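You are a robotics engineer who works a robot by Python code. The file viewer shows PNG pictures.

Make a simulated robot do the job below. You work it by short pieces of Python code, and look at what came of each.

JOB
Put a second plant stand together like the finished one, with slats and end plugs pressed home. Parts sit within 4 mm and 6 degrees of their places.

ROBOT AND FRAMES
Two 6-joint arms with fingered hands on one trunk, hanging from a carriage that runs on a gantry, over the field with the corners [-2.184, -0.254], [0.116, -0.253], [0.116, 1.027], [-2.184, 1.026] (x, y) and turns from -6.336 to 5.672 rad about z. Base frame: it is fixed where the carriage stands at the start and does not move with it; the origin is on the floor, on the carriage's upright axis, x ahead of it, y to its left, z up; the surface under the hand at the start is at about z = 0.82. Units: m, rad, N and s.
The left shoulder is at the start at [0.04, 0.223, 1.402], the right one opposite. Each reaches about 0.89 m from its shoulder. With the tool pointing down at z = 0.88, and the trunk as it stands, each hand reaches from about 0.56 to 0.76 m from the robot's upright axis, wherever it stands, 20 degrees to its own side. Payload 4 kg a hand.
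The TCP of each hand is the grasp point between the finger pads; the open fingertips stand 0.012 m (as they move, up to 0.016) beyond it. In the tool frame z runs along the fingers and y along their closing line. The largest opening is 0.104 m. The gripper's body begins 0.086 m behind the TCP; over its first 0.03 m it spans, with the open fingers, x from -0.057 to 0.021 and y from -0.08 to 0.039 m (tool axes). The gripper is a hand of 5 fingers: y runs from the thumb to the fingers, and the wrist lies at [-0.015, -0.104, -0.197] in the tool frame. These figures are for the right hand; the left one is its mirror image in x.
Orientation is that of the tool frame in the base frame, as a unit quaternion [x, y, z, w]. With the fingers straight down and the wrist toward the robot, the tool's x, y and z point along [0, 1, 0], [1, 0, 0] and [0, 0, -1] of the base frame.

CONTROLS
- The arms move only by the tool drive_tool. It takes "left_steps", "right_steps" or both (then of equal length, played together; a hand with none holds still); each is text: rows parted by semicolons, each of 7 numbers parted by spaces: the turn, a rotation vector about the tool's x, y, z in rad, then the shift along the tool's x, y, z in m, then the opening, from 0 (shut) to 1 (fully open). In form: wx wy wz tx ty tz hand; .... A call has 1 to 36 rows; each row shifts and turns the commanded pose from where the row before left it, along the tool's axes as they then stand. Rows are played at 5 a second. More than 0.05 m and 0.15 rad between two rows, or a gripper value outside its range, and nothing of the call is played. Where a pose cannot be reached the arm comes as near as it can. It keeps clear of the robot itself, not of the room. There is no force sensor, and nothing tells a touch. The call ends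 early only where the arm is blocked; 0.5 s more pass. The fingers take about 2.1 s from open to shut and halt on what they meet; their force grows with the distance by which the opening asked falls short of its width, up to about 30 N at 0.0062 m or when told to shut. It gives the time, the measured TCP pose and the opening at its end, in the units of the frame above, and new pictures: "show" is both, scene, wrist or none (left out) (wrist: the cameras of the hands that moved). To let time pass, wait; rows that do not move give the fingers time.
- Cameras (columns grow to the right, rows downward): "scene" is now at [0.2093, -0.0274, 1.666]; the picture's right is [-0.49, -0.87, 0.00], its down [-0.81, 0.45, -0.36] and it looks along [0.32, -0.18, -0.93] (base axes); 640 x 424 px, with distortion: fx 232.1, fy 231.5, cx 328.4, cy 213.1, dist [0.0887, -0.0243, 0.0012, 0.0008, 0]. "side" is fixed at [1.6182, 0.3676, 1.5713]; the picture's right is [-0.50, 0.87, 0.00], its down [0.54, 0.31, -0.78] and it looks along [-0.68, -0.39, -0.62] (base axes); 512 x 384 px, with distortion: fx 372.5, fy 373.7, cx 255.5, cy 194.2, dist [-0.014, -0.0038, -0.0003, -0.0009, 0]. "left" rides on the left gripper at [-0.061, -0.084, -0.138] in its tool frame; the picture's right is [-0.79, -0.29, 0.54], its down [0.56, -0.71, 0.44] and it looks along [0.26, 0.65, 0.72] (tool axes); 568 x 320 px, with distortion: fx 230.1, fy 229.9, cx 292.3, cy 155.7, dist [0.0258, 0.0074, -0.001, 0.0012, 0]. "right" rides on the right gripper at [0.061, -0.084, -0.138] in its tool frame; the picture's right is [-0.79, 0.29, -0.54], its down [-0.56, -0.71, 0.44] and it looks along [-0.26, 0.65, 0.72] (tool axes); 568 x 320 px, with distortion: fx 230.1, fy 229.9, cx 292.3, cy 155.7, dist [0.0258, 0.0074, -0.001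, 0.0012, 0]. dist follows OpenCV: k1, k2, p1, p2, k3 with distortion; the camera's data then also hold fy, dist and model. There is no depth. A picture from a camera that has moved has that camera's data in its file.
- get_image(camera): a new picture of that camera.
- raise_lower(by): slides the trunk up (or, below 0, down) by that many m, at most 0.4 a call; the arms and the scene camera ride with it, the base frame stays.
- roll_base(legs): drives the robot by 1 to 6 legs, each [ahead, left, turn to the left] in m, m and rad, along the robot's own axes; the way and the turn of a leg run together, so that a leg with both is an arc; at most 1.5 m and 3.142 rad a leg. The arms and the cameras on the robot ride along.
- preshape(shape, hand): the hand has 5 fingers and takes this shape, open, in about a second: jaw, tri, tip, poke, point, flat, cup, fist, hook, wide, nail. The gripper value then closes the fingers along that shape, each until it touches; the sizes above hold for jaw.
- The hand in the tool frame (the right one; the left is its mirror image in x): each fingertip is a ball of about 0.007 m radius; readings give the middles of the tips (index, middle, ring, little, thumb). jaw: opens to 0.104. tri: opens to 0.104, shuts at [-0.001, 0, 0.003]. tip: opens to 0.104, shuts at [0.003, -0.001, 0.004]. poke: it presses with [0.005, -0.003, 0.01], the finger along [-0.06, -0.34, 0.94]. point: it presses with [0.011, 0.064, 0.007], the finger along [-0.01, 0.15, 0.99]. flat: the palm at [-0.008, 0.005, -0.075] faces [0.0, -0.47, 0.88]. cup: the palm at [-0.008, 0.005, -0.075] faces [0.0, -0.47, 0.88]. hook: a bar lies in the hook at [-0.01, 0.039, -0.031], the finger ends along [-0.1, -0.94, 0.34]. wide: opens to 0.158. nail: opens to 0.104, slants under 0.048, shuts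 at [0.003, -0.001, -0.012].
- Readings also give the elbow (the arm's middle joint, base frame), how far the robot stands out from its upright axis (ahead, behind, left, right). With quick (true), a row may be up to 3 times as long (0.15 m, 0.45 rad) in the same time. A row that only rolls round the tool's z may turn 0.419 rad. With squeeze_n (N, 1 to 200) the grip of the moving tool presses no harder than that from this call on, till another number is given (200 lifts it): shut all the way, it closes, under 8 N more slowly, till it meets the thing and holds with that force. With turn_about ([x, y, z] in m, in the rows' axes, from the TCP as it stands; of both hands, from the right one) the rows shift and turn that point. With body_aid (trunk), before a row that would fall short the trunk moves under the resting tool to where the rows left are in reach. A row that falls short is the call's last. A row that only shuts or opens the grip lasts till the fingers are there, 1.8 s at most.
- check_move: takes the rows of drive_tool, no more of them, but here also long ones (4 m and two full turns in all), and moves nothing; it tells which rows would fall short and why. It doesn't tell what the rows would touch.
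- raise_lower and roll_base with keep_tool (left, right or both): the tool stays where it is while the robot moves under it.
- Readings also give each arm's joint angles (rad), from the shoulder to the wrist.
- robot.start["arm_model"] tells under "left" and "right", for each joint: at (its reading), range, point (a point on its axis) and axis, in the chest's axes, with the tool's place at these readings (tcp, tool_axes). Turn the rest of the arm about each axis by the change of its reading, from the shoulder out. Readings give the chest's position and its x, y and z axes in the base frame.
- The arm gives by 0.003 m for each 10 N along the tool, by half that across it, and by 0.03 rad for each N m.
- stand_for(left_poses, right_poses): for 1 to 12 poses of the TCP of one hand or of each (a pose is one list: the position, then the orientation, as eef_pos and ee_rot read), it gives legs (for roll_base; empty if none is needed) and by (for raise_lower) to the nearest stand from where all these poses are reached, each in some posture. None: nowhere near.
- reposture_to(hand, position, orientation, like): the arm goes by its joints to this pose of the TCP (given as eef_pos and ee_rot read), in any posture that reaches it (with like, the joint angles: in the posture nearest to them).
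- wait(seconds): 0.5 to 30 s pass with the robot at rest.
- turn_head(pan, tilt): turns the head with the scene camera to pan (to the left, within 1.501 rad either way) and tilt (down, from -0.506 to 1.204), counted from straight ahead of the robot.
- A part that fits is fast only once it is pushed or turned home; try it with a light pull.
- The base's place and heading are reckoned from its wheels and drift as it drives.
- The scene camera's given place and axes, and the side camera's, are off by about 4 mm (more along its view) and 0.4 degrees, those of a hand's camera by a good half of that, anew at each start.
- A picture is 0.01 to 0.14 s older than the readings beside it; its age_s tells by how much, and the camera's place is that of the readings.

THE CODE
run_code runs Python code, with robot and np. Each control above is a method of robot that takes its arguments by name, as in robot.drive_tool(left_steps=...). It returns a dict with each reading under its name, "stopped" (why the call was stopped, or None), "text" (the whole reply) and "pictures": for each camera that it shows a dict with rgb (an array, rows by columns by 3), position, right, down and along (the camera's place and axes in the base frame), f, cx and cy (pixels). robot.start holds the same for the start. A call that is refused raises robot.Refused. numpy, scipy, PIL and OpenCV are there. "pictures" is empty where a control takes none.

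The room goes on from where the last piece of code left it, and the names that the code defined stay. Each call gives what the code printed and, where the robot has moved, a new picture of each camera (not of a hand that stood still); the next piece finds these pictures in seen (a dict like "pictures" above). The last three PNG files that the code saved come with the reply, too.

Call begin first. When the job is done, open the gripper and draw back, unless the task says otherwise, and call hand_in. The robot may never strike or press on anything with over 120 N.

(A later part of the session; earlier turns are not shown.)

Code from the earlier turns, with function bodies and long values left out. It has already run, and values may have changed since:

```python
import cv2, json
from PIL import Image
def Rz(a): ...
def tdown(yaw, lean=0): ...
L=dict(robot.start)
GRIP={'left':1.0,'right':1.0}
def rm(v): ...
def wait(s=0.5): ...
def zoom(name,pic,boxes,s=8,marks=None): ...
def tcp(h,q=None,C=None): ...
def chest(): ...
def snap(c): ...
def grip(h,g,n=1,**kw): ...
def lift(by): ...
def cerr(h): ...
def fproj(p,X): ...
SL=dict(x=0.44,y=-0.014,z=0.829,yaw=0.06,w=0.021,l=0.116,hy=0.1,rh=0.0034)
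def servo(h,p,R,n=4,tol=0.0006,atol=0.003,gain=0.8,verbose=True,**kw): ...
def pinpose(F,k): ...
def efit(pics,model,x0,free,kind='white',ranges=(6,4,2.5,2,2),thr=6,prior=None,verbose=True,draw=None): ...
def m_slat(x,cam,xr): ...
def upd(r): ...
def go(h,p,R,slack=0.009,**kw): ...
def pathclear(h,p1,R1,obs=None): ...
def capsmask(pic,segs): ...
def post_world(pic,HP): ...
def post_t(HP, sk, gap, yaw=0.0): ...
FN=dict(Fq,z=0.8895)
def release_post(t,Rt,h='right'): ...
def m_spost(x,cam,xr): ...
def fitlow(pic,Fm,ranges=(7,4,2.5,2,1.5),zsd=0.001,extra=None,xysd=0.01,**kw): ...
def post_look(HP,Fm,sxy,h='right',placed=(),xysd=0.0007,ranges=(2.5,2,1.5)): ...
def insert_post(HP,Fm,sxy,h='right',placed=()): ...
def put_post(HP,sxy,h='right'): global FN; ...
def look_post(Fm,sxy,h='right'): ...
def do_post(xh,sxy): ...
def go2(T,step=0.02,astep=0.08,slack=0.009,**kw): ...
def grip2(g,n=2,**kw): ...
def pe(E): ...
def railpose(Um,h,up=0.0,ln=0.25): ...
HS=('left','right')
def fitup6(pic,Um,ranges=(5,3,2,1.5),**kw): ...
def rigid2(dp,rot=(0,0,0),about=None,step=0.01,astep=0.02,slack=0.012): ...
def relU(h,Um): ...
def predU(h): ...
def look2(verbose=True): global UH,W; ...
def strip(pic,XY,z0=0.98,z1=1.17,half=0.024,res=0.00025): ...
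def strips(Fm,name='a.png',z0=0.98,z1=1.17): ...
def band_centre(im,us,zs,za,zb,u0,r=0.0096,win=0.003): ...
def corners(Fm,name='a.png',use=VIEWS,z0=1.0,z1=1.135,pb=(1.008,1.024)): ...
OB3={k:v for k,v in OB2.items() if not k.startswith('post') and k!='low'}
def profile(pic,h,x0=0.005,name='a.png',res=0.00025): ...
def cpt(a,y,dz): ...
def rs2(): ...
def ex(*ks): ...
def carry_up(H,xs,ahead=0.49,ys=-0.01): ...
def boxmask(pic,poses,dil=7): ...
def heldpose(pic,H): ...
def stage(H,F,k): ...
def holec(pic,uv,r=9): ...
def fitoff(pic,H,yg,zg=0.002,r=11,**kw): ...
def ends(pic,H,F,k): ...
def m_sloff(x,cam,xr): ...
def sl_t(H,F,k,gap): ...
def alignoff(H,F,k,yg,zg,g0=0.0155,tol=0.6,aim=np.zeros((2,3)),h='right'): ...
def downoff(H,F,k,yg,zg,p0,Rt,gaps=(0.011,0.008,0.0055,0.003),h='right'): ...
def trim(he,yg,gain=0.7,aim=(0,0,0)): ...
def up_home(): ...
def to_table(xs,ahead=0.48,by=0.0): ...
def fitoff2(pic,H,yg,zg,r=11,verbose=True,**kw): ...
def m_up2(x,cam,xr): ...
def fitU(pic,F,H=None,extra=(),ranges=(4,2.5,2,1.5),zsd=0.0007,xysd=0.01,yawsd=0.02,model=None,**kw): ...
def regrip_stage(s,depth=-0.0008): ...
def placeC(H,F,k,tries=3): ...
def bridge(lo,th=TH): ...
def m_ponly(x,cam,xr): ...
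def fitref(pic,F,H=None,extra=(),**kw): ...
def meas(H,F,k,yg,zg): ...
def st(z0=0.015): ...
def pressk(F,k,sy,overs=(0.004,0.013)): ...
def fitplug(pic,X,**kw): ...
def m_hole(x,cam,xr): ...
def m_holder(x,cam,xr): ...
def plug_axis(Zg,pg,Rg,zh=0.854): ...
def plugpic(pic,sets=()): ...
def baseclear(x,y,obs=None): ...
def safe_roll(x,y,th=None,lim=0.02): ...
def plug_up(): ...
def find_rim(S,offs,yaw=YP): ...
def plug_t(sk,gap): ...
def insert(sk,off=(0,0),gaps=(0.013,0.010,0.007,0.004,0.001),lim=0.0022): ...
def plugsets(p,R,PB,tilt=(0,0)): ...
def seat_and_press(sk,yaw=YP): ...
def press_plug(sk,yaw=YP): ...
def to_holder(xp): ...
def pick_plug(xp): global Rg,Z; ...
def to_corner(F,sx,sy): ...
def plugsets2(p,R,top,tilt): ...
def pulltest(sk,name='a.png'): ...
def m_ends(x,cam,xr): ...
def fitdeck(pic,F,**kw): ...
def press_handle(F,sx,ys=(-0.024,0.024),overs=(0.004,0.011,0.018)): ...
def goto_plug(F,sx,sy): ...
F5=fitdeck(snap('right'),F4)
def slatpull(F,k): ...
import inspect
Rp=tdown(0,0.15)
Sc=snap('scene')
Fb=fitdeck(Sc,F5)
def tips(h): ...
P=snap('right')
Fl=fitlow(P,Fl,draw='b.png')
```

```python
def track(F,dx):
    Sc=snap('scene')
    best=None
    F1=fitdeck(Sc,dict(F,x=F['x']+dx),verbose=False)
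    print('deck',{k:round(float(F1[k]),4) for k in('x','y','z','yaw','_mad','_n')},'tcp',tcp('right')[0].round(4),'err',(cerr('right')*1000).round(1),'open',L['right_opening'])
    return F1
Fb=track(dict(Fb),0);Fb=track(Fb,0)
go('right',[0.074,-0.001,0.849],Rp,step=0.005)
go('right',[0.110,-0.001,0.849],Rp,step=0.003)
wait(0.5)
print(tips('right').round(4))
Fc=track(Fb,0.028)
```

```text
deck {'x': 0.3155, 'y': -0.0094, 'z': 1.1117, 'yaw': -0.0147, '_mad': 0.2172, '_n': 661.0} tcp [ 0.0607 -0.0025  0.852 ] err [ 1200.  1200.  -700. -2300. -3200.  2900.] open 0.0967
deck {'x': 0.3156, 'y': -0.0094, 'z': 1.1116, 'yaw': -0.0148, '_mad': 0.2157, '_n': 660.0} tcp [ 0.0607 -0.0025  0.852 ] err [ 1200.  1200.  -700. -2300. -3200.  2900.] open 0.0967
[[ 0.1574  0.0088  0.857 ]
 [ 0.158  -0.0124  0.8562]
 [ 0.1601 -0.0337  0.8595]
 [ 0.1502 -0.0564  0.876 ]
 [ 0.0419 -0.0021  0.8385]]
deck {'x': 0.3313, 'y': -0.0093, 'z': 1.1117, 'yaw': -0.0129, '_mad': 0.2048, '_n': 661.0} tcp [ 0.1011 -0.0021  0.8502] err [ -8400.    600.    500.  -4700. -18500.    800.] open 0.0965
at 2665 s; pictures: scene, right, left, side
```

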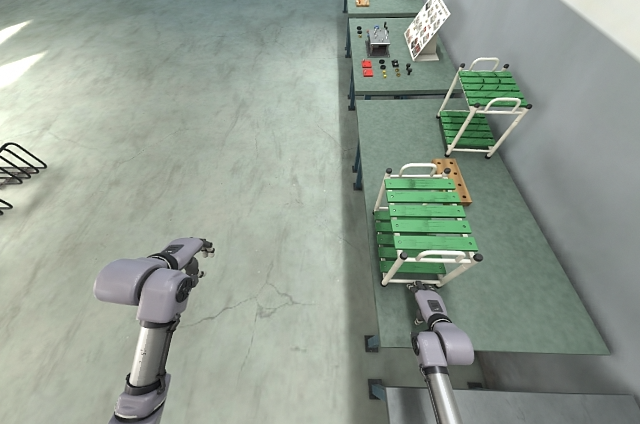

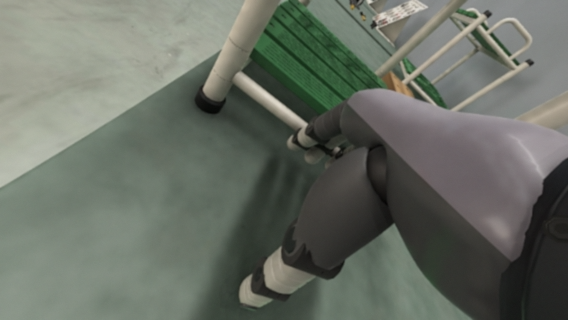

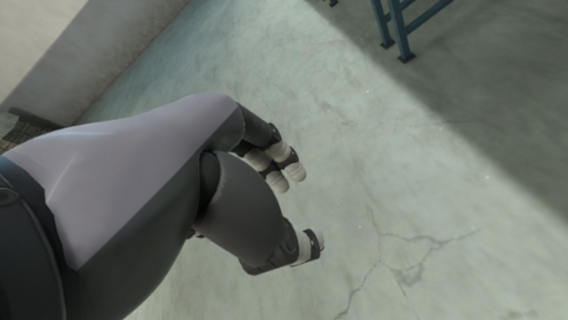

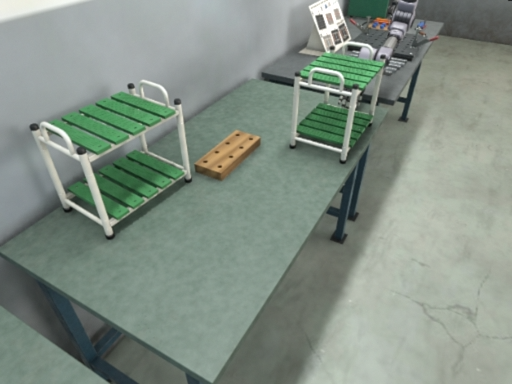

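```python
def pushto(x,y,yaw,F,z=0.849):
    x0=tcp('right')[0][0]
    go('right',[x,y,z],tdown(yaw,0.15),step=0.004,slack=0.018);wait(0.5)
    F1=track(F,tcp('right')[0][0]-x0)
    assert F1['_mad']<0.45 and abs(F1['z']-F['z'])<0.004
    return F1
Fc=pushto(0.15,-0.001,0,Fc)
assert abs(Fc['y']+0.009)<0.006 and abs(Fc['yaw']+0.014)<0.03
Fc=pushto(0.19,-0.002,0,Fc)
print(tips('right').round(4))
```

```text
deck {'x': 0.3802, 'y': -0.0089, 'z': 1.1119, 'yaw': -0.0119, '_mad': 0.2272, '_n': 640.0} tcp [ 0.1461 -0.003   0.8494] err [-3400.  -300.  -300. -1800. -4900. -1900.] open 0.0972
deck {'x': 0.4155, 'y': -0.0085, 'z': 1.1126, 'yaw': -0.0105, '_mad': 0.2367, '_n': 637.0} tcp [ 0.1822 -0.0028  0.8497] err [ -7300.    900.     -0.  -3100. -12200.   -900.] open 0.0964
[[ 0.2386  0.008   0.8561]
 [ 0.2411 -0.0133  0.8558]
 [ 0.2402 -0.0338  0.8589]
 [ 0.2314 -0.0572  0.875 ]
 [ 0.123  -0.0026  0.8383]]
at 2675 s; pictures: scene, right, side
```

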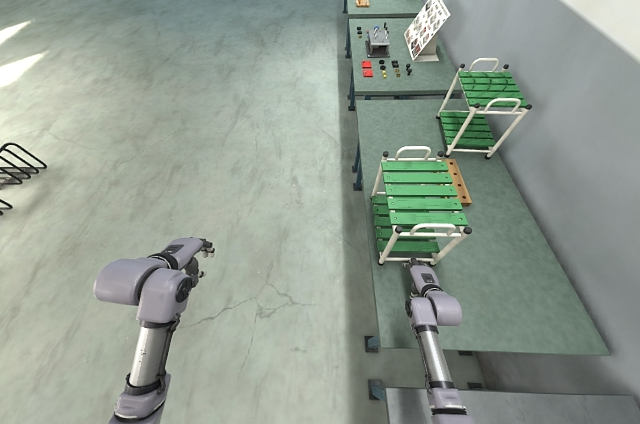

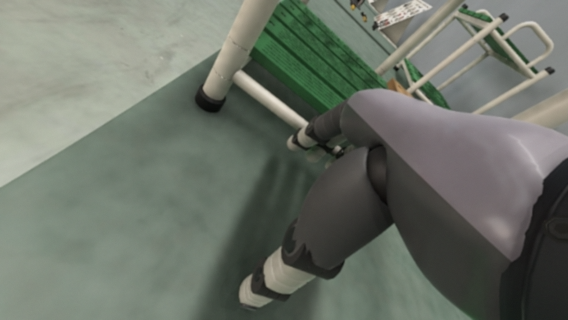

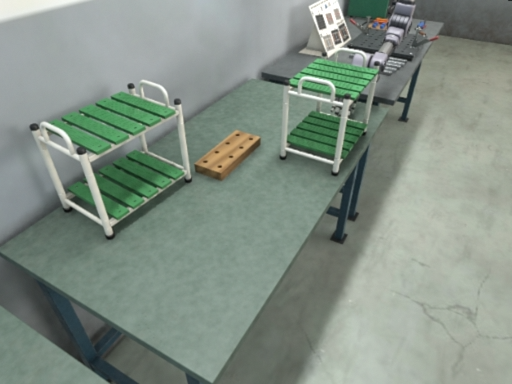

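```python
Fc=pushto(0.23,-0.002,-0.03,Fc)
assert abs(Fc['y']+0.009)<0.008 and abs(Fc['yaw']+0.02)<0.04
Fc=pushto(0.27,-0.003,-0.04,Fc)
go('right',[0.235,-0.003,0.852],tdown(-0.04,0.15),step=0.008,slack=0.018)
Fc=track(Fc,0)
```

```text
deck {'x': 0.4546, 'y': -0.0095, 'z': 1.1122, 'yaw': -0.0028, '_mad': 0.221, '_n': 640.0} tcp [ 0.2215 -0.0039  0.8499] err [ -8000.   -200.    200.  -5400. -10300.   7000.] open 0.0971
deck {'x': 0.498, 'y': -0.0087, 'z': 1.1128, 'yaw': 0.0044, '_mad': 0.2317, '_n': 624.0} tcp [ 0.2639 -0.0039  0.8514] err [-5600.   800.  1700.  3100.  -700.  5100.] open 0.0971
deck {'x': 0.498, 'y': -0.0088, 'z': 1.1129, 'yaw': 0.004, '_mad': 0.21, '_n': 606.0} tcp [ 0.2353 -0.0036  0.8551] err [  800.  1100.  2400.  5500. -2600.  8300.] open 0.0971
at 2687 s; pictures: scene, right, side
```

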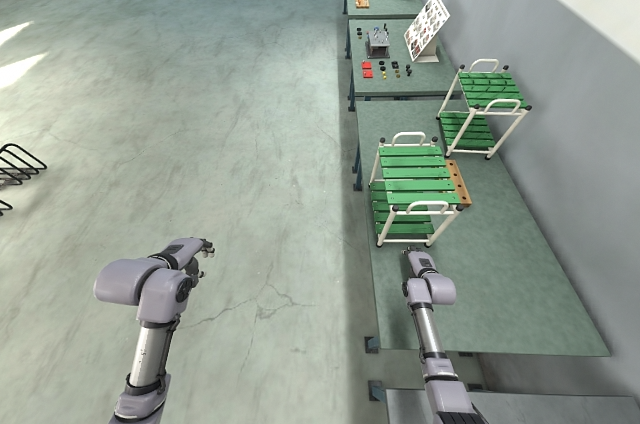

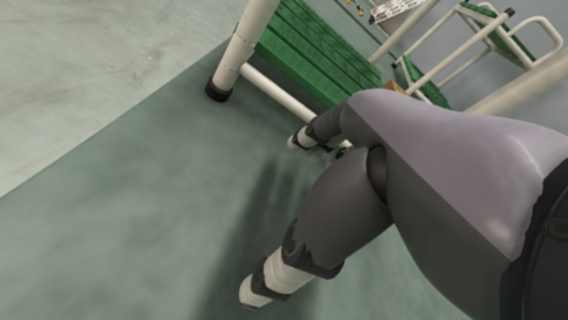

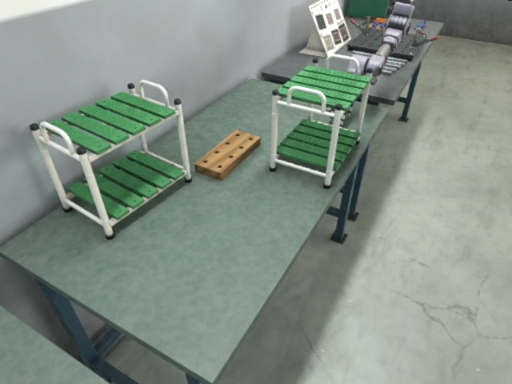

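```python
def setobs(x,y,yaw):
    o=np.array([x,y,0]);R=Rz(yaw)
    OB3['stand']=((x,y,0.965),(0.172,0.118,0.15),yaw)
    for k,s in(('hnear',-1),('hfar',1)):
        c=o+R@[s*0.16,0,1.12];OB3[k]=(tuple(c),(0.007,0.06,0.024),yaw)
setobs(0.497,-0.011,0.01)
print(pathclear('right',[0.055,0.01,0.885],Rp,OB3))
go('right',[0.20,0.0,0.885],Rp);go('right',[0.055,0.01,0.885],Rp)
safe_roll(-0.132,0.30,0.0,lim=0.012)
print(tcp('right')[0],L['right_elbow'])
Fc=track(Fc,0)
servo('right',[0.245,0.012,0.870],Rp,n=2)
P=snap('right');Fl=fitlow(P,dict(FN,x=0.4965,y=-0.011,yaw=0.012),draw='a.png')
```

```text
(True, (0.078, 'dark'), array([-0.41,  0.07,  1.85,  0.04, -0.64,  0.04]))
roll clear (0.061, 'stand')
base [-0.1306  0.3011  0.0038] [-0.1313, 0.3014, 0.004]
[0.2364 0.0071 0.8861] [-0.2013, 0.047, 1.1346]
deck {'x': 0.4984, 'y': -0.0085, 'z': 1.1116, 'yaw': 0.0058, '_mad': 0.2033, '_n': 661.0} tcp [0.2364 0.0071 0.8861] err [0. 0. 0. 0. 0. 0.] open 0.0971
 servo [-0.1 -0.1  0.6  5.9 -3.5  2.4]
 servo [-0.2 -0.   0.5 -5.5  2.1 -1.9]
{'x': 0.4976, 'y': -0.004, 'z': 0.8882, 'yaw': -0.0091} n 29 mad 0.18
at 2697 s; pictures: scene, right, left, side, a.png
```

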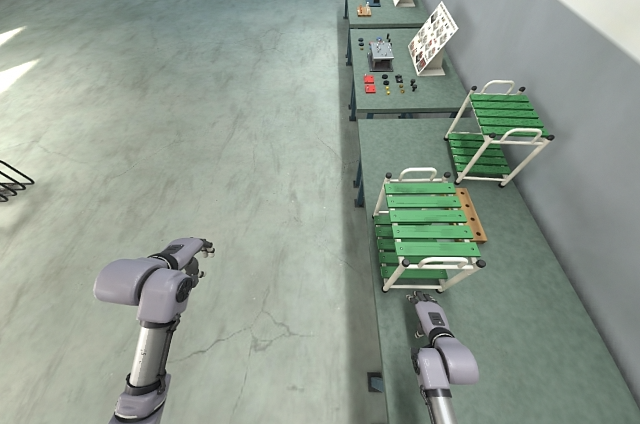

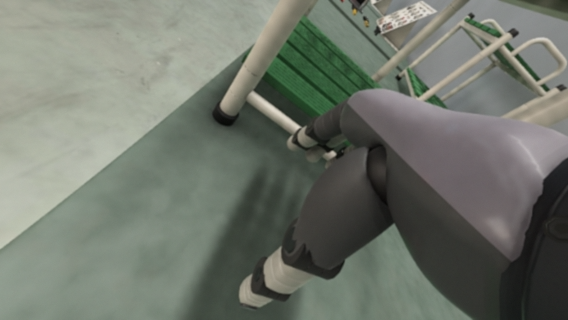

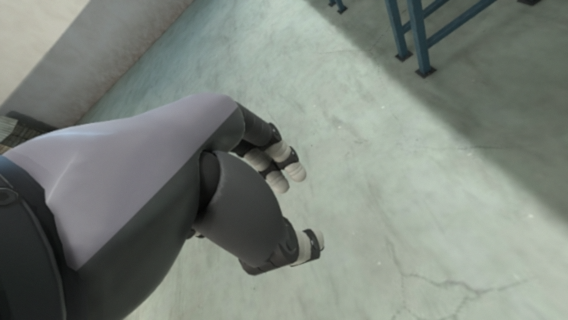

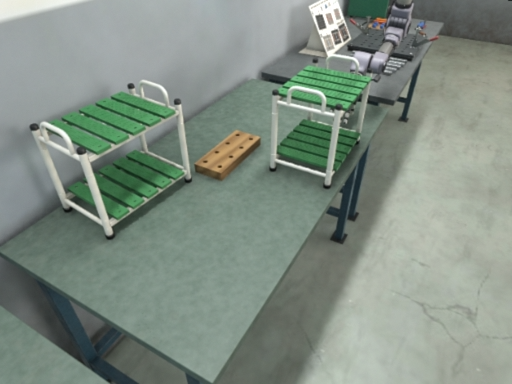

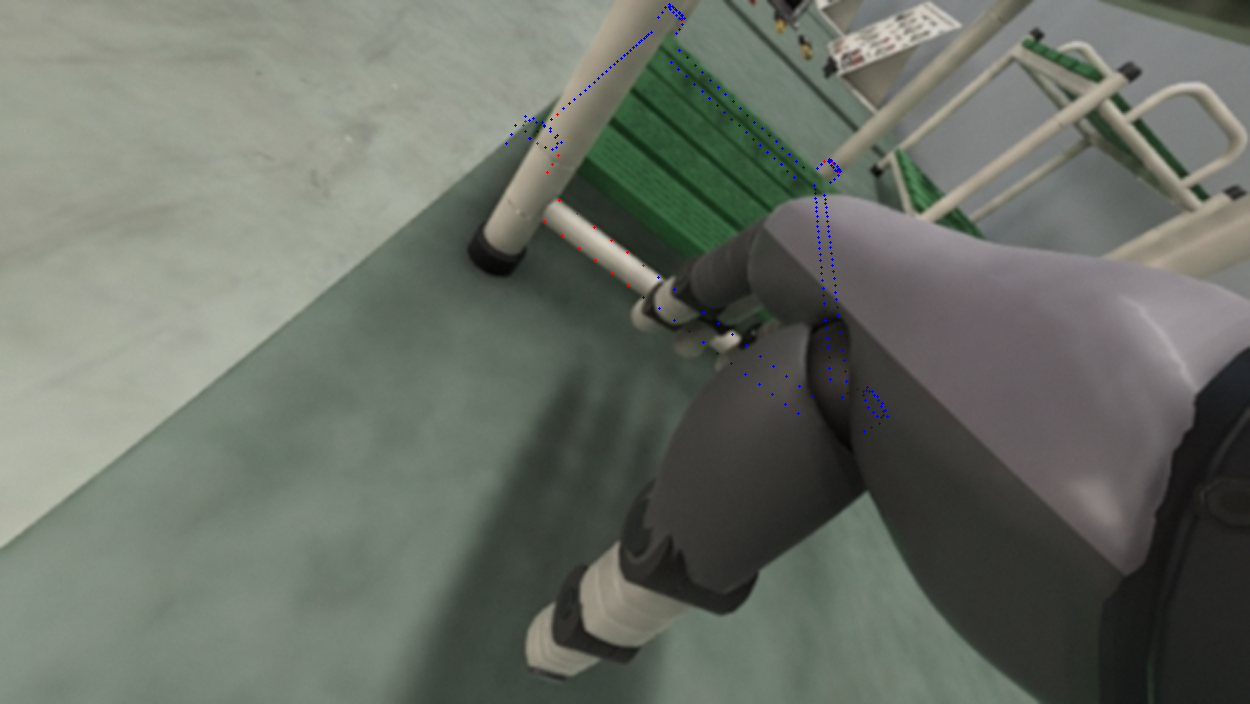

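```python
servo('right',[0.250,0.008,0.849],Rp,n=2)
go('right',[0.262,0.008,0.849],Rp,step=0.004)
Fc=pushto(0.31,0.008,0,Fc)
assert abs(Fc['y']+0.009)<0.008 and abs(Fc['yaw']+0.01)<0.04
Fc=pushto(0.35,0.008,0,Fc)
```

```text
servo [-0.4 -0.1  0.1 -6.   4.1 -1.9]
 servo [ 0.8 -0.1 -0.5 -5.1  2.1 -2.3]
deck {'x': 0.5313, 'y': -0.0095, 'z': 1.1125, 'yaw': 0.007, '_mad': 0.2526, '_n': 658.0} tcp [0.3007 0.0053 0.85  ] err [ -9700.  -2900.   1500.  -2300. -23700.  -6800.] open 0.0962
deck {'x': 0.5731, 'y': -0.0098, 'z': 1.1123, 'yaw': -0.005, '_mad': 0.2472, '_n': 638.0} tcp [0.3415 0.0069 0.85  ] err [ -8800.  -1300.   1500.  -3100. -23700.  -6500.] open 0.0964
at 2711 s; pictures: scene, right, left, side
```

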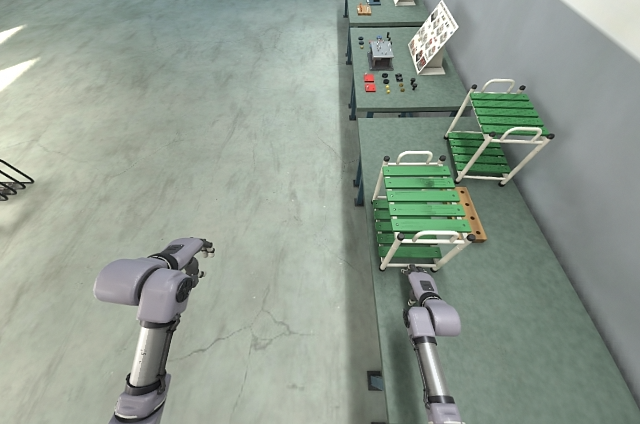

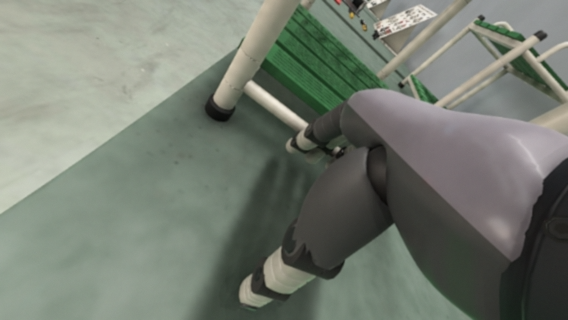

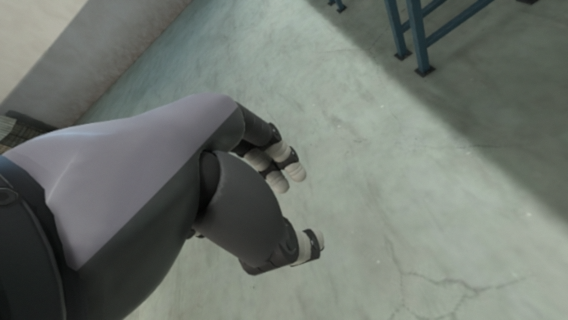

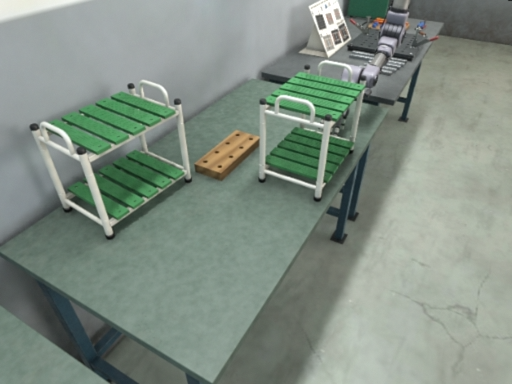

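```python
Fc=pushto(0.39,0.008,0,Fc)
assert abs(Fc['y']+0.011)<0.008 and abs(Fc['yaw']+0.02)<0.04
Fc=pushto(0.425,0.007,0,Fc)
assert abs(Fc['y']+0.012)<0.008 and abs(Fc['yaw']+0.03)<0.05
Fc=pushto(0.449,0.007,0,Fc)
go('right',[0.415,0.007,0.852],Rp,step=0.008,slack=0.018)
go('right',[0.385,0.007,0.885],Rp,step=0.015,slack=0.018)
Fc=track(Fc,0)
```

```text
deck {'x': 0.6134, 'y': -0.0108, 'z': 1.1122, 'yaw': -0.0141, '_mad': 0.2415, '_n': 621.0} tcp [0.3805 0.0071 0.8494] err [ -9900.  -1100.   1000.   -500. -16900.  -7200.] open 0.097
deck {'x': 0.6481, 'y': -0.012, 'z': 1.1123, 'yaw': -0.0192, '_mad': 0.2466, '_n': 627.0} tcp [0.416  0.006  0.8494] err [ -9400.  -1200.   1000.  -2800. -19100.  -4100.] open 0.0964
deck {'x': 0.6803, 'y': -0.0123, 'z': 1.1129, 'yaw': -0.029, '_mad': 0.2362, '_n': 585.0} tcp [0.447  0.0088 0.8481] err [ -2400.   1500.   -400.    100. -10200.  -4000.] open 0.0969
deck {'x': 0.6801, 'y': -0.0123, 'z': 1.1128, 'yaw': -0.0305, '_mad': 0.2468, '_n': 589.0} tcp [0.3866 0.0071 0.885 ] err [ 1200.  -200.   600.  -100. -1700. -1700.] open 0.0964
at 2726 s; pictures: scene, right, left, side
```

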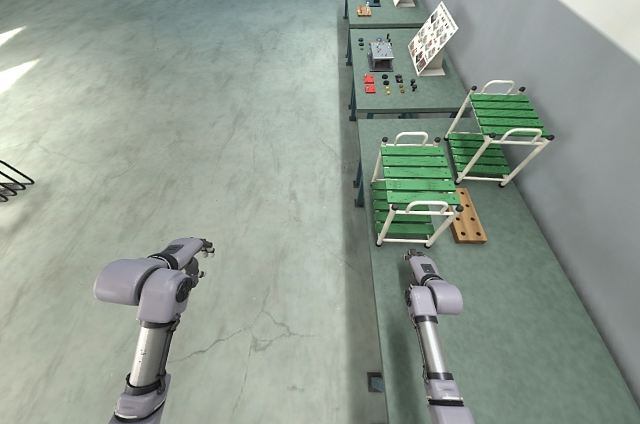

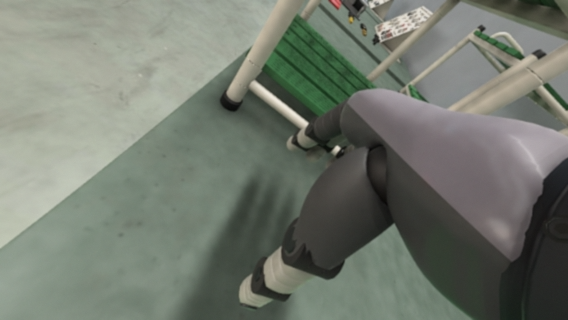

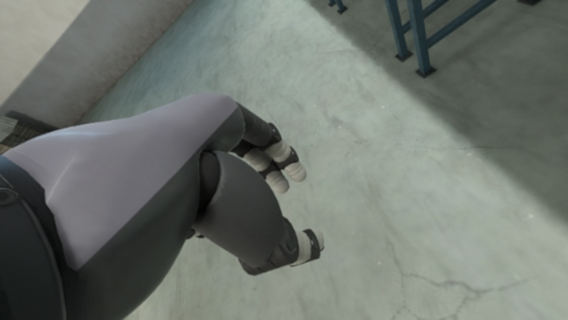

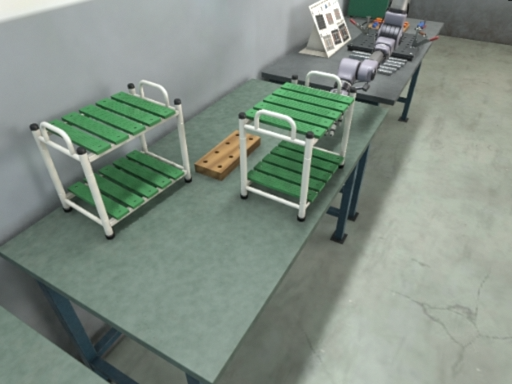

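```python
setobs(0.679,-0.014,-0.025)
S=snap('side');S0=robot.start['pictures']['side']
a=cv2.resize(S0['rgb'],None,fx=1.6,fy=1.6,interpolation=cv2.INTER_CUBIC);b=cv2.resize(S['rgb'],None,fx=1.6,fy=1.6,interpolation=cv2.INTER_CUBIC)
Image.fromarray(np.hstack([a,b])).save('a.png')
d=np.abs(S0['rgb'].astype(int)-S['rgb'].astype(int)).max(axis=2)
Image.fromarray(cv2.resize(np.clip(d*4,0,255).astype(np.uint8),None,fx=2,fy=2)).save('b.png')
zoom('c.png',S,[(20,70,200,245),(228,60,368,228)],5)
```

```text
at 2728 s; pictures: a.png, b.png, c.png
```

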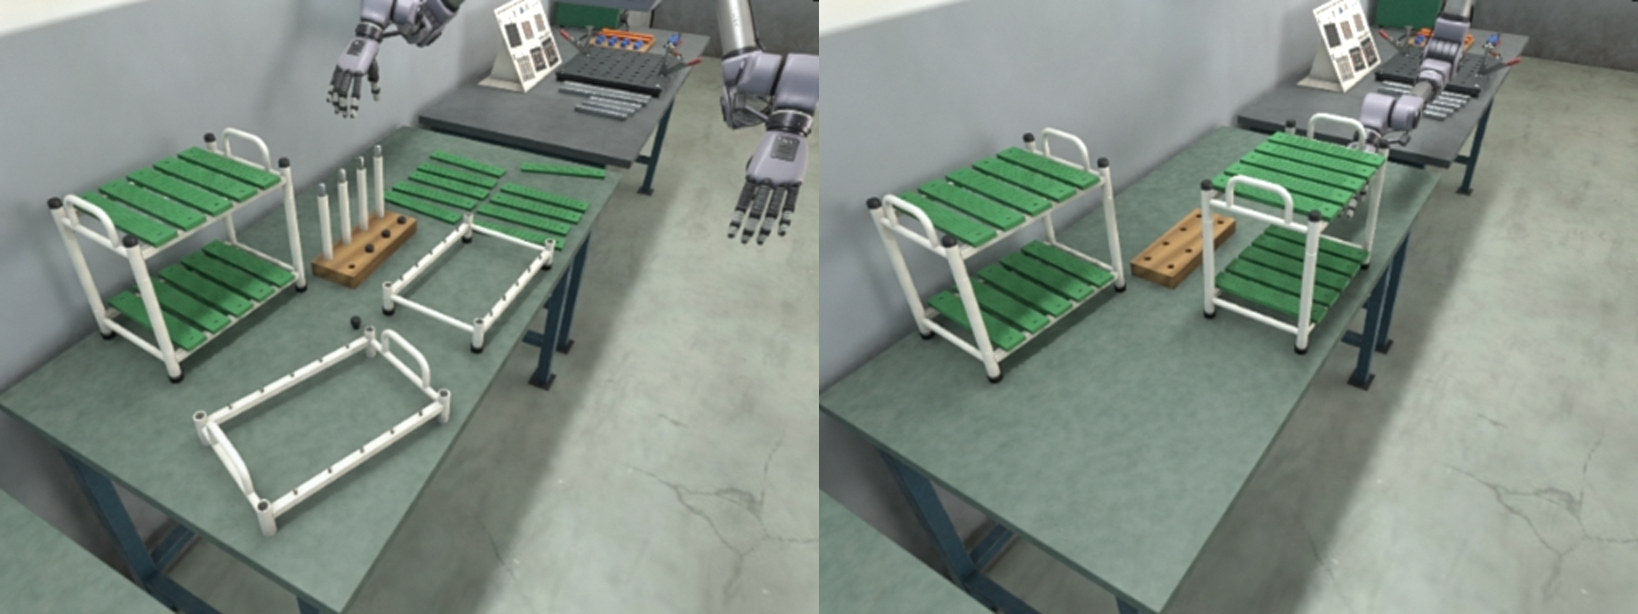

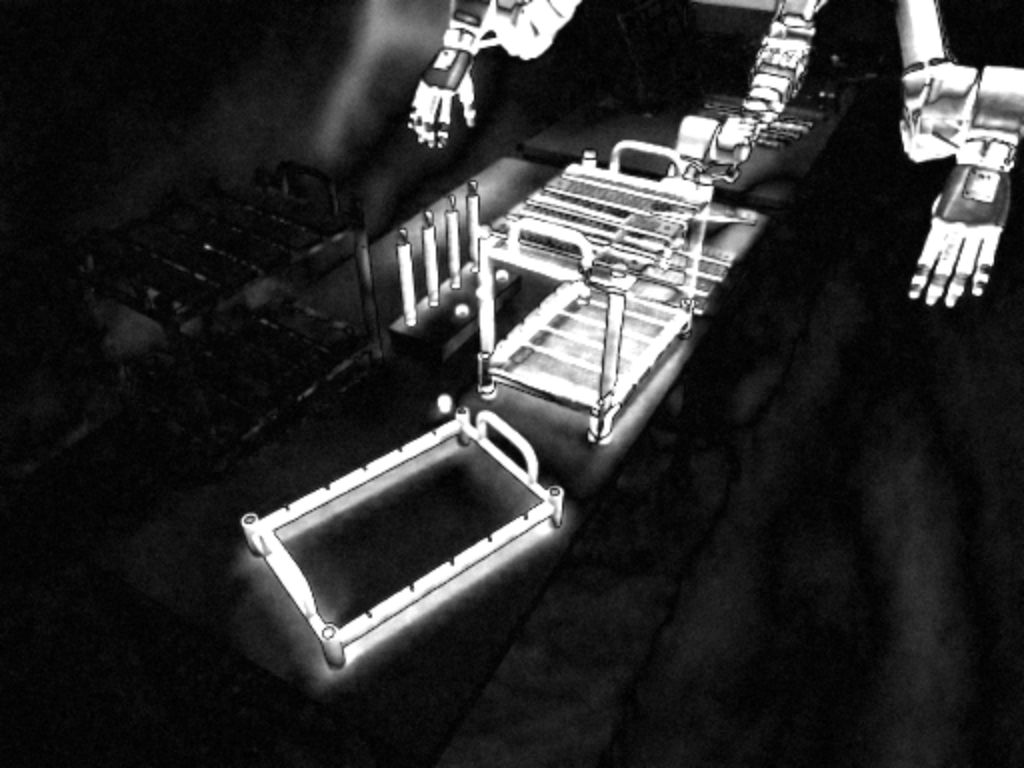

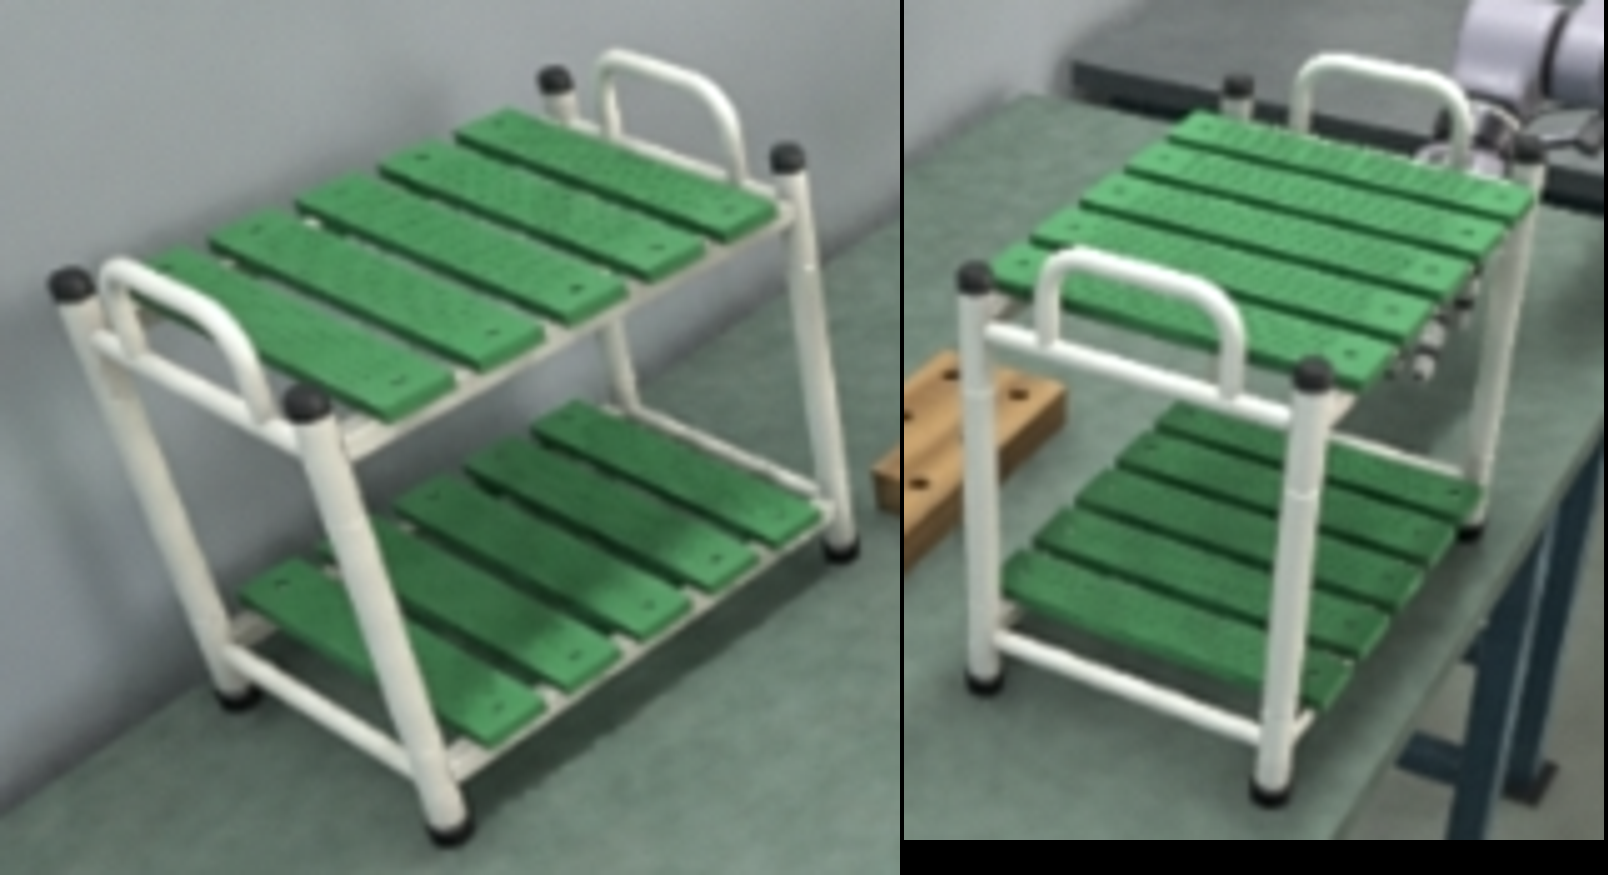

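```python
go('right',[0.36,0.007,0.90],Rp,step=0.015)
lift(0.138);rs2()
print(pathclear('right',[0.36,0.007,1.21],tdown(0),OB3))
go('right',[0.36,0.007,1.21],tdown(0))
upd(robot.preshape(shape='tri',hand='right'));grip('right',0.4,2)
safe_roll(0.06,0.30,0.0)
print(tcp('right')[0],chest()[0])
servo('right',[0.60,-0.06,1.20],tdown(0),n=1)
P=snap('right')
F6=fitdeck(P,dict(F5,x=0.679,y=-0.014,yaw=-0.025),draw='a.png')
```

```text
chest [-0.1302, 0.3007, 1.5984]
(True, (0.118, 'stand'), array([ 0.11,  0.11,  2.04,  0.09, -1.5 ,  0.05]))
roll clear (0.108, 'hnear')
base [0.0614 0.3007 0.0019] [0.0609, 0.3007, 0.0]
[0.5503 0.0064 1.2105] [0.0614 0.3007 1.5978]
 servo [ 0.4 -1.9  0.6 -1.5  0.3 -1.8]
{'x': 0.6806, 'y': -0.0138, 'z': 1.0987, 'yaw': -0.021} n 491 mad 0.17
at 2742 s; pictures: scene, right, left, side, a.png
```

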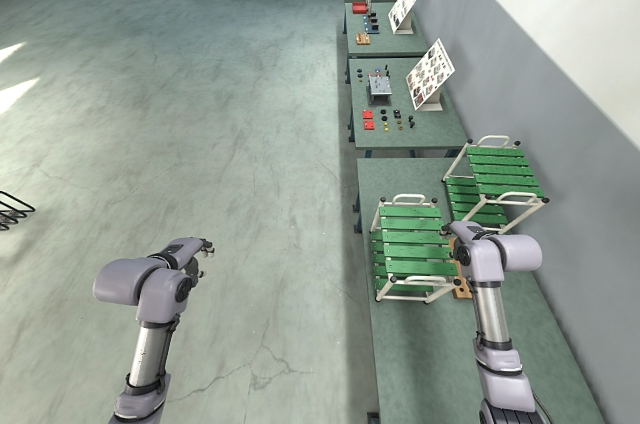

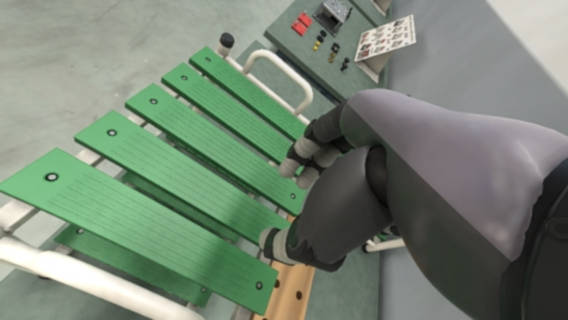

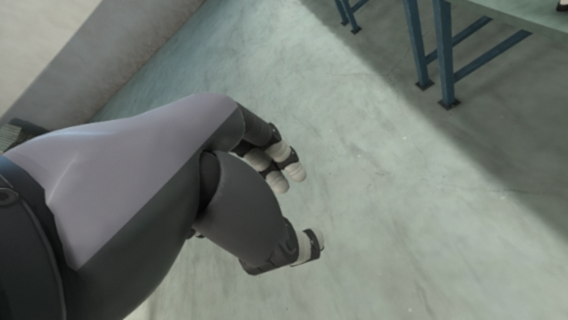

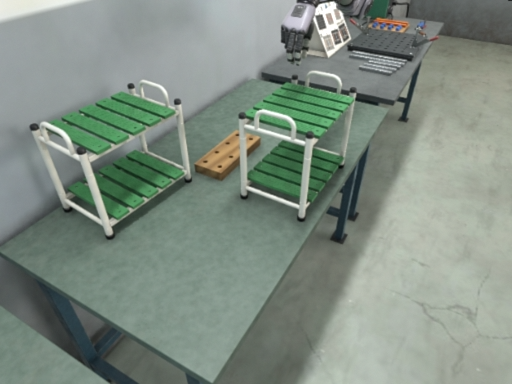

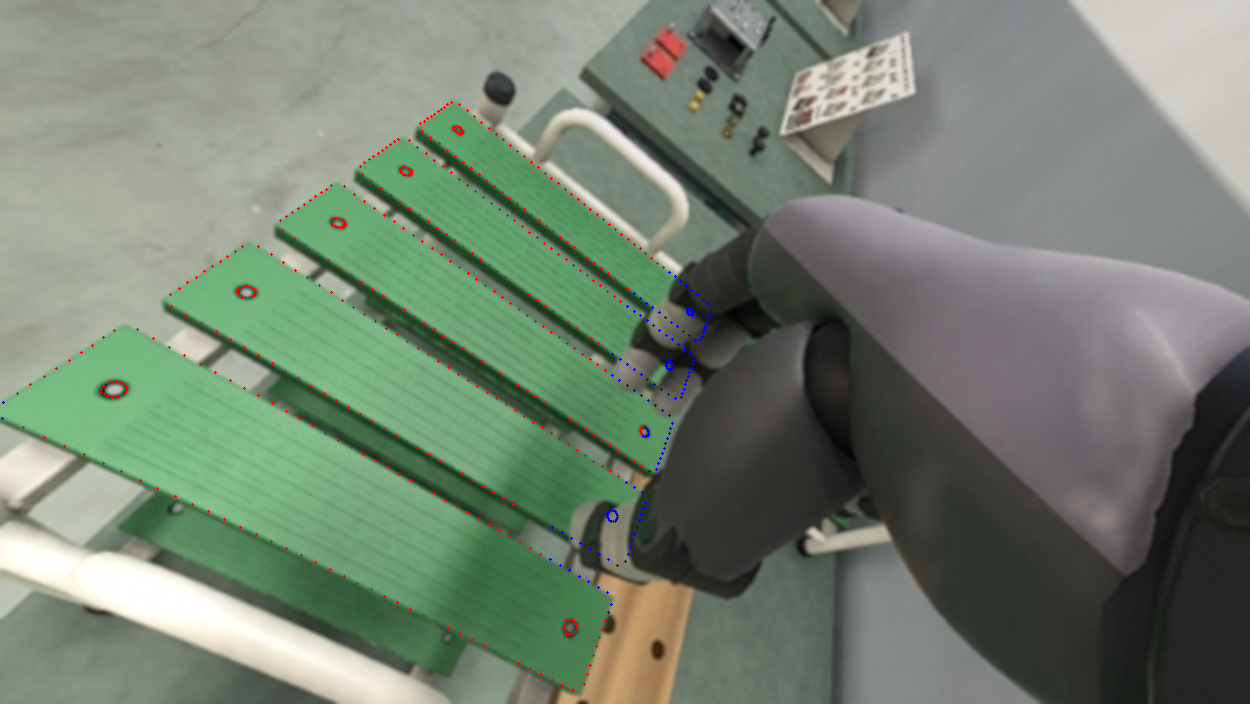

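```python
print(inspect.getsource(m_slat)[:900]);print(SL)
for k in range(-2,3):
    a=pinpose(F6,k)[0];x0=dict(SL,x=a[0],y=a[1],z=a[2]+0.0098,yaw=F6['yaw'])
    x1=efit([P],m_slat,x0,['z'],kind='green',ranges=(2.5,2),verbose=False)
    x2=efit([P],m_slat,x0,['x','y','yaw'],kind='green',ranges=(2.5,2),verbose=False)
    print(k,'dz mm %.2f'%((x1['z']-x0['z'])*1000),'mad %.2f'%x1['_mad'],'| dx,dy mm %.2f %.2f  dyaw deg %.2f'%((x2['x']-x0['x'])*1000,(x2['y']-x0['y'])*1000,np.degrees(x2['yaw']-x0['yaw'])))
S=snap('side')
zoom('a.png',S0,[(255,0,450,110)],7);zoom('b.png',S,[(255,0,450,110)],7)
```

```text
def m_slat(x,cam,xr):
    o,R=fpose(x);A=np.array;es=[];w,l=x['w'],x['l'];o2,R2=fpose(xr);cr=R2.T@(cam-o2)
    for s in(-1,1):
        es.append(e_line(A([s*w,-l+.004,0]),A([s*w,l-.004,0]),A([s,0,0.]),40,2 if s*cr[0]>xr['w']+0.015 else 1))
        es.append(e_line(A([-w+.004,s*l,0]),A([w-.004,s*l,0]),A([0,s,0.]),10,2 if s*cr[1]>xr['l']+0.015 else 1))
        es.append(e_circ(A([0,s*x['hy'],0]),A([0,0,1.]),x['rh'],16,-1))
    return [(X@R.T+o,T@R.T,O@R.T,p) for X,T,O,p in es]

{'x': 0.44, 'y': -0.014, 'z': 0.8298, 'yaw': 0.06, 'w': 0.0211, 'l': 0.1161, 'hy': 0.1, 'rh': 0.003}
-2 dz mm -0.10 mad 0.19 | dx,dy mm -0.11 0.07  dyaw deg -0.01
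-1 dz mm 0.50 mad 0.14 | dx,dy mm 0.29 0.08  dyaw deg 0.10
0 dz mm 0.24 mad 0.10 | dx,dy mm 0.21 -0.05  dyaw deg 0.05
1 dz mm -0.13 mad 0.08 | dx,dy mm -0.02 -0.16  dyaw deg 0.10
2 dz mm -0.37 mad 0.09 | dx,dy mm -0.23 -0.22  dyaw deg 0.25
at 2742 s; pictures: a.png, b.png
```

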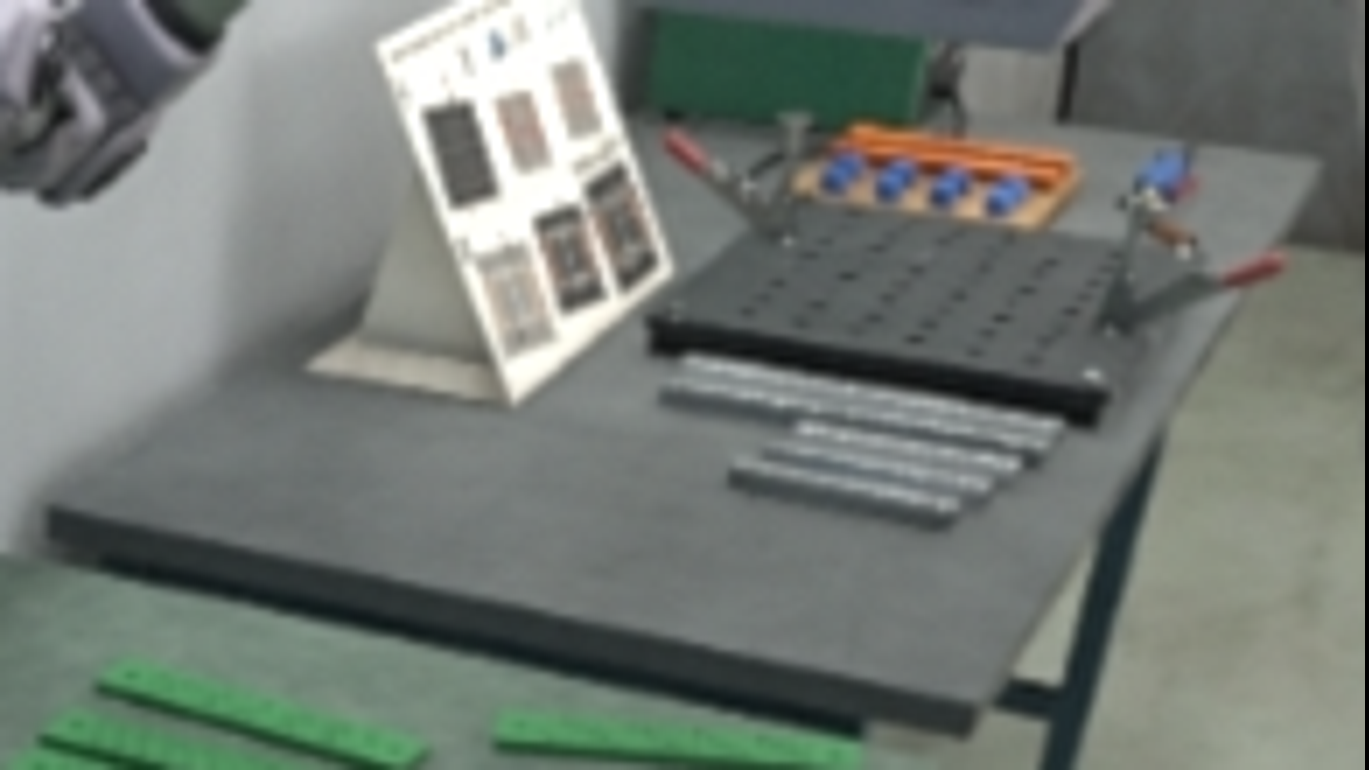

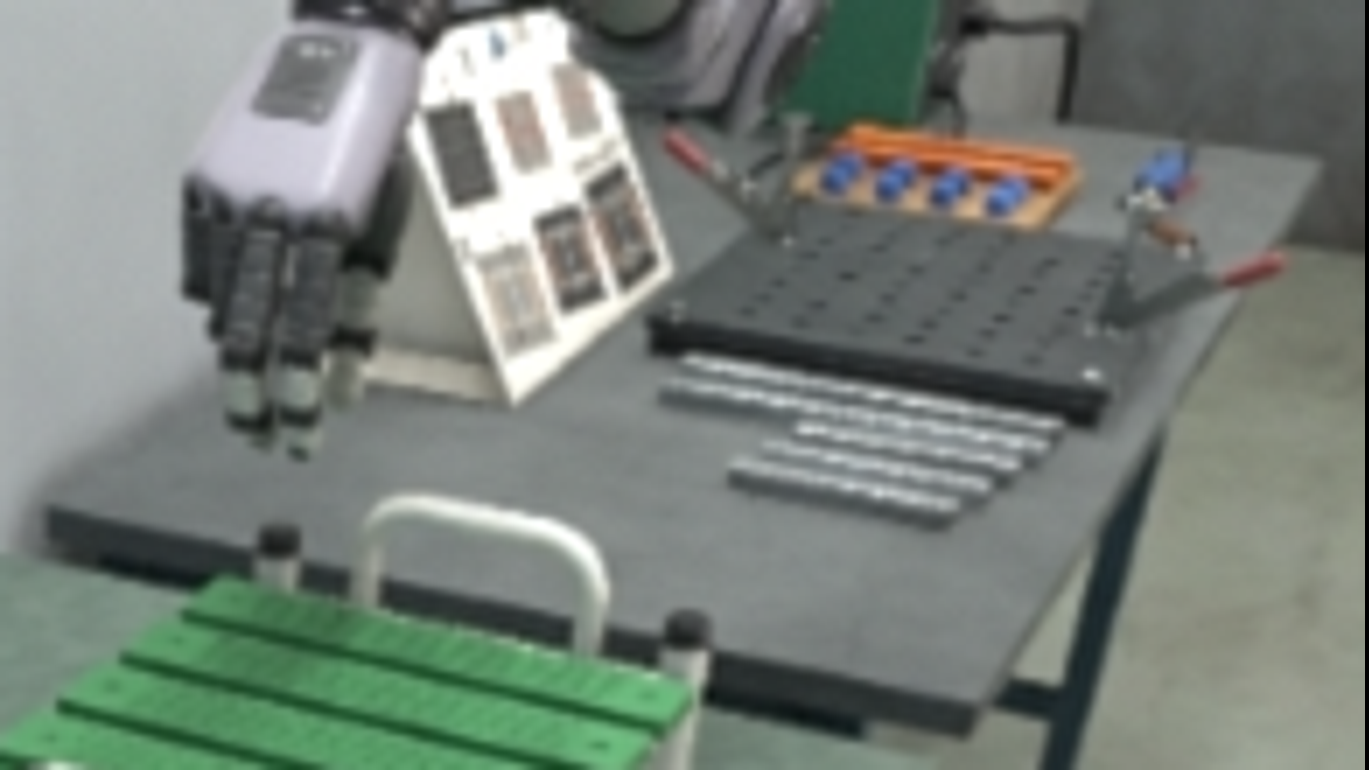

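```python
go('right',[0.52,-0.02,1.24],tdown(0));rs2()
safe_roll(0.06,0.55,0.0)
Sc=snap('scene')
r=upd(robot.turn_head(pan=-0.7,tilt=0.85))
Sc2=snap('scene')
uv=fproj(Sc2,np.array([[0.68,-0.014,0.97]]))[0].astype(int);print(uv)
zoom('a.png',Sc2,[(uv[0]-130,uv[1]-110,uv[0]+110,uv[1]+80)],6)
safe_roll(-0.15,0.55,0.0)
for h in HS: upd(robot.preshape(shape='jaw',hand=h))
grip2(1.0,2);wait(2.0)
print(tcp('right')[0],tcp('left')[0],L['right_opening'],L['left_opening'])
S=snap('side');zoom('b.png',S,[(20,70,200,245),(228,60,368,228)],5)
```

```text
roll clear (0.135, 'hnear')
base [0.0582 0.5512 0.0067] [0.0592, 0.5493, 0.007]
[357 239]
roll clear (0.189, 'stand')
base [-0.1506  0.5495  0.0058] [-0.1516, 0.5488, 0.005]
[0.3104 0.2291 1.238 ] [0.3158 0.8922 1.2302] 0.098 0.0977
at 2754 s; pictures: scene, right, left, side, a.png, b.png
```

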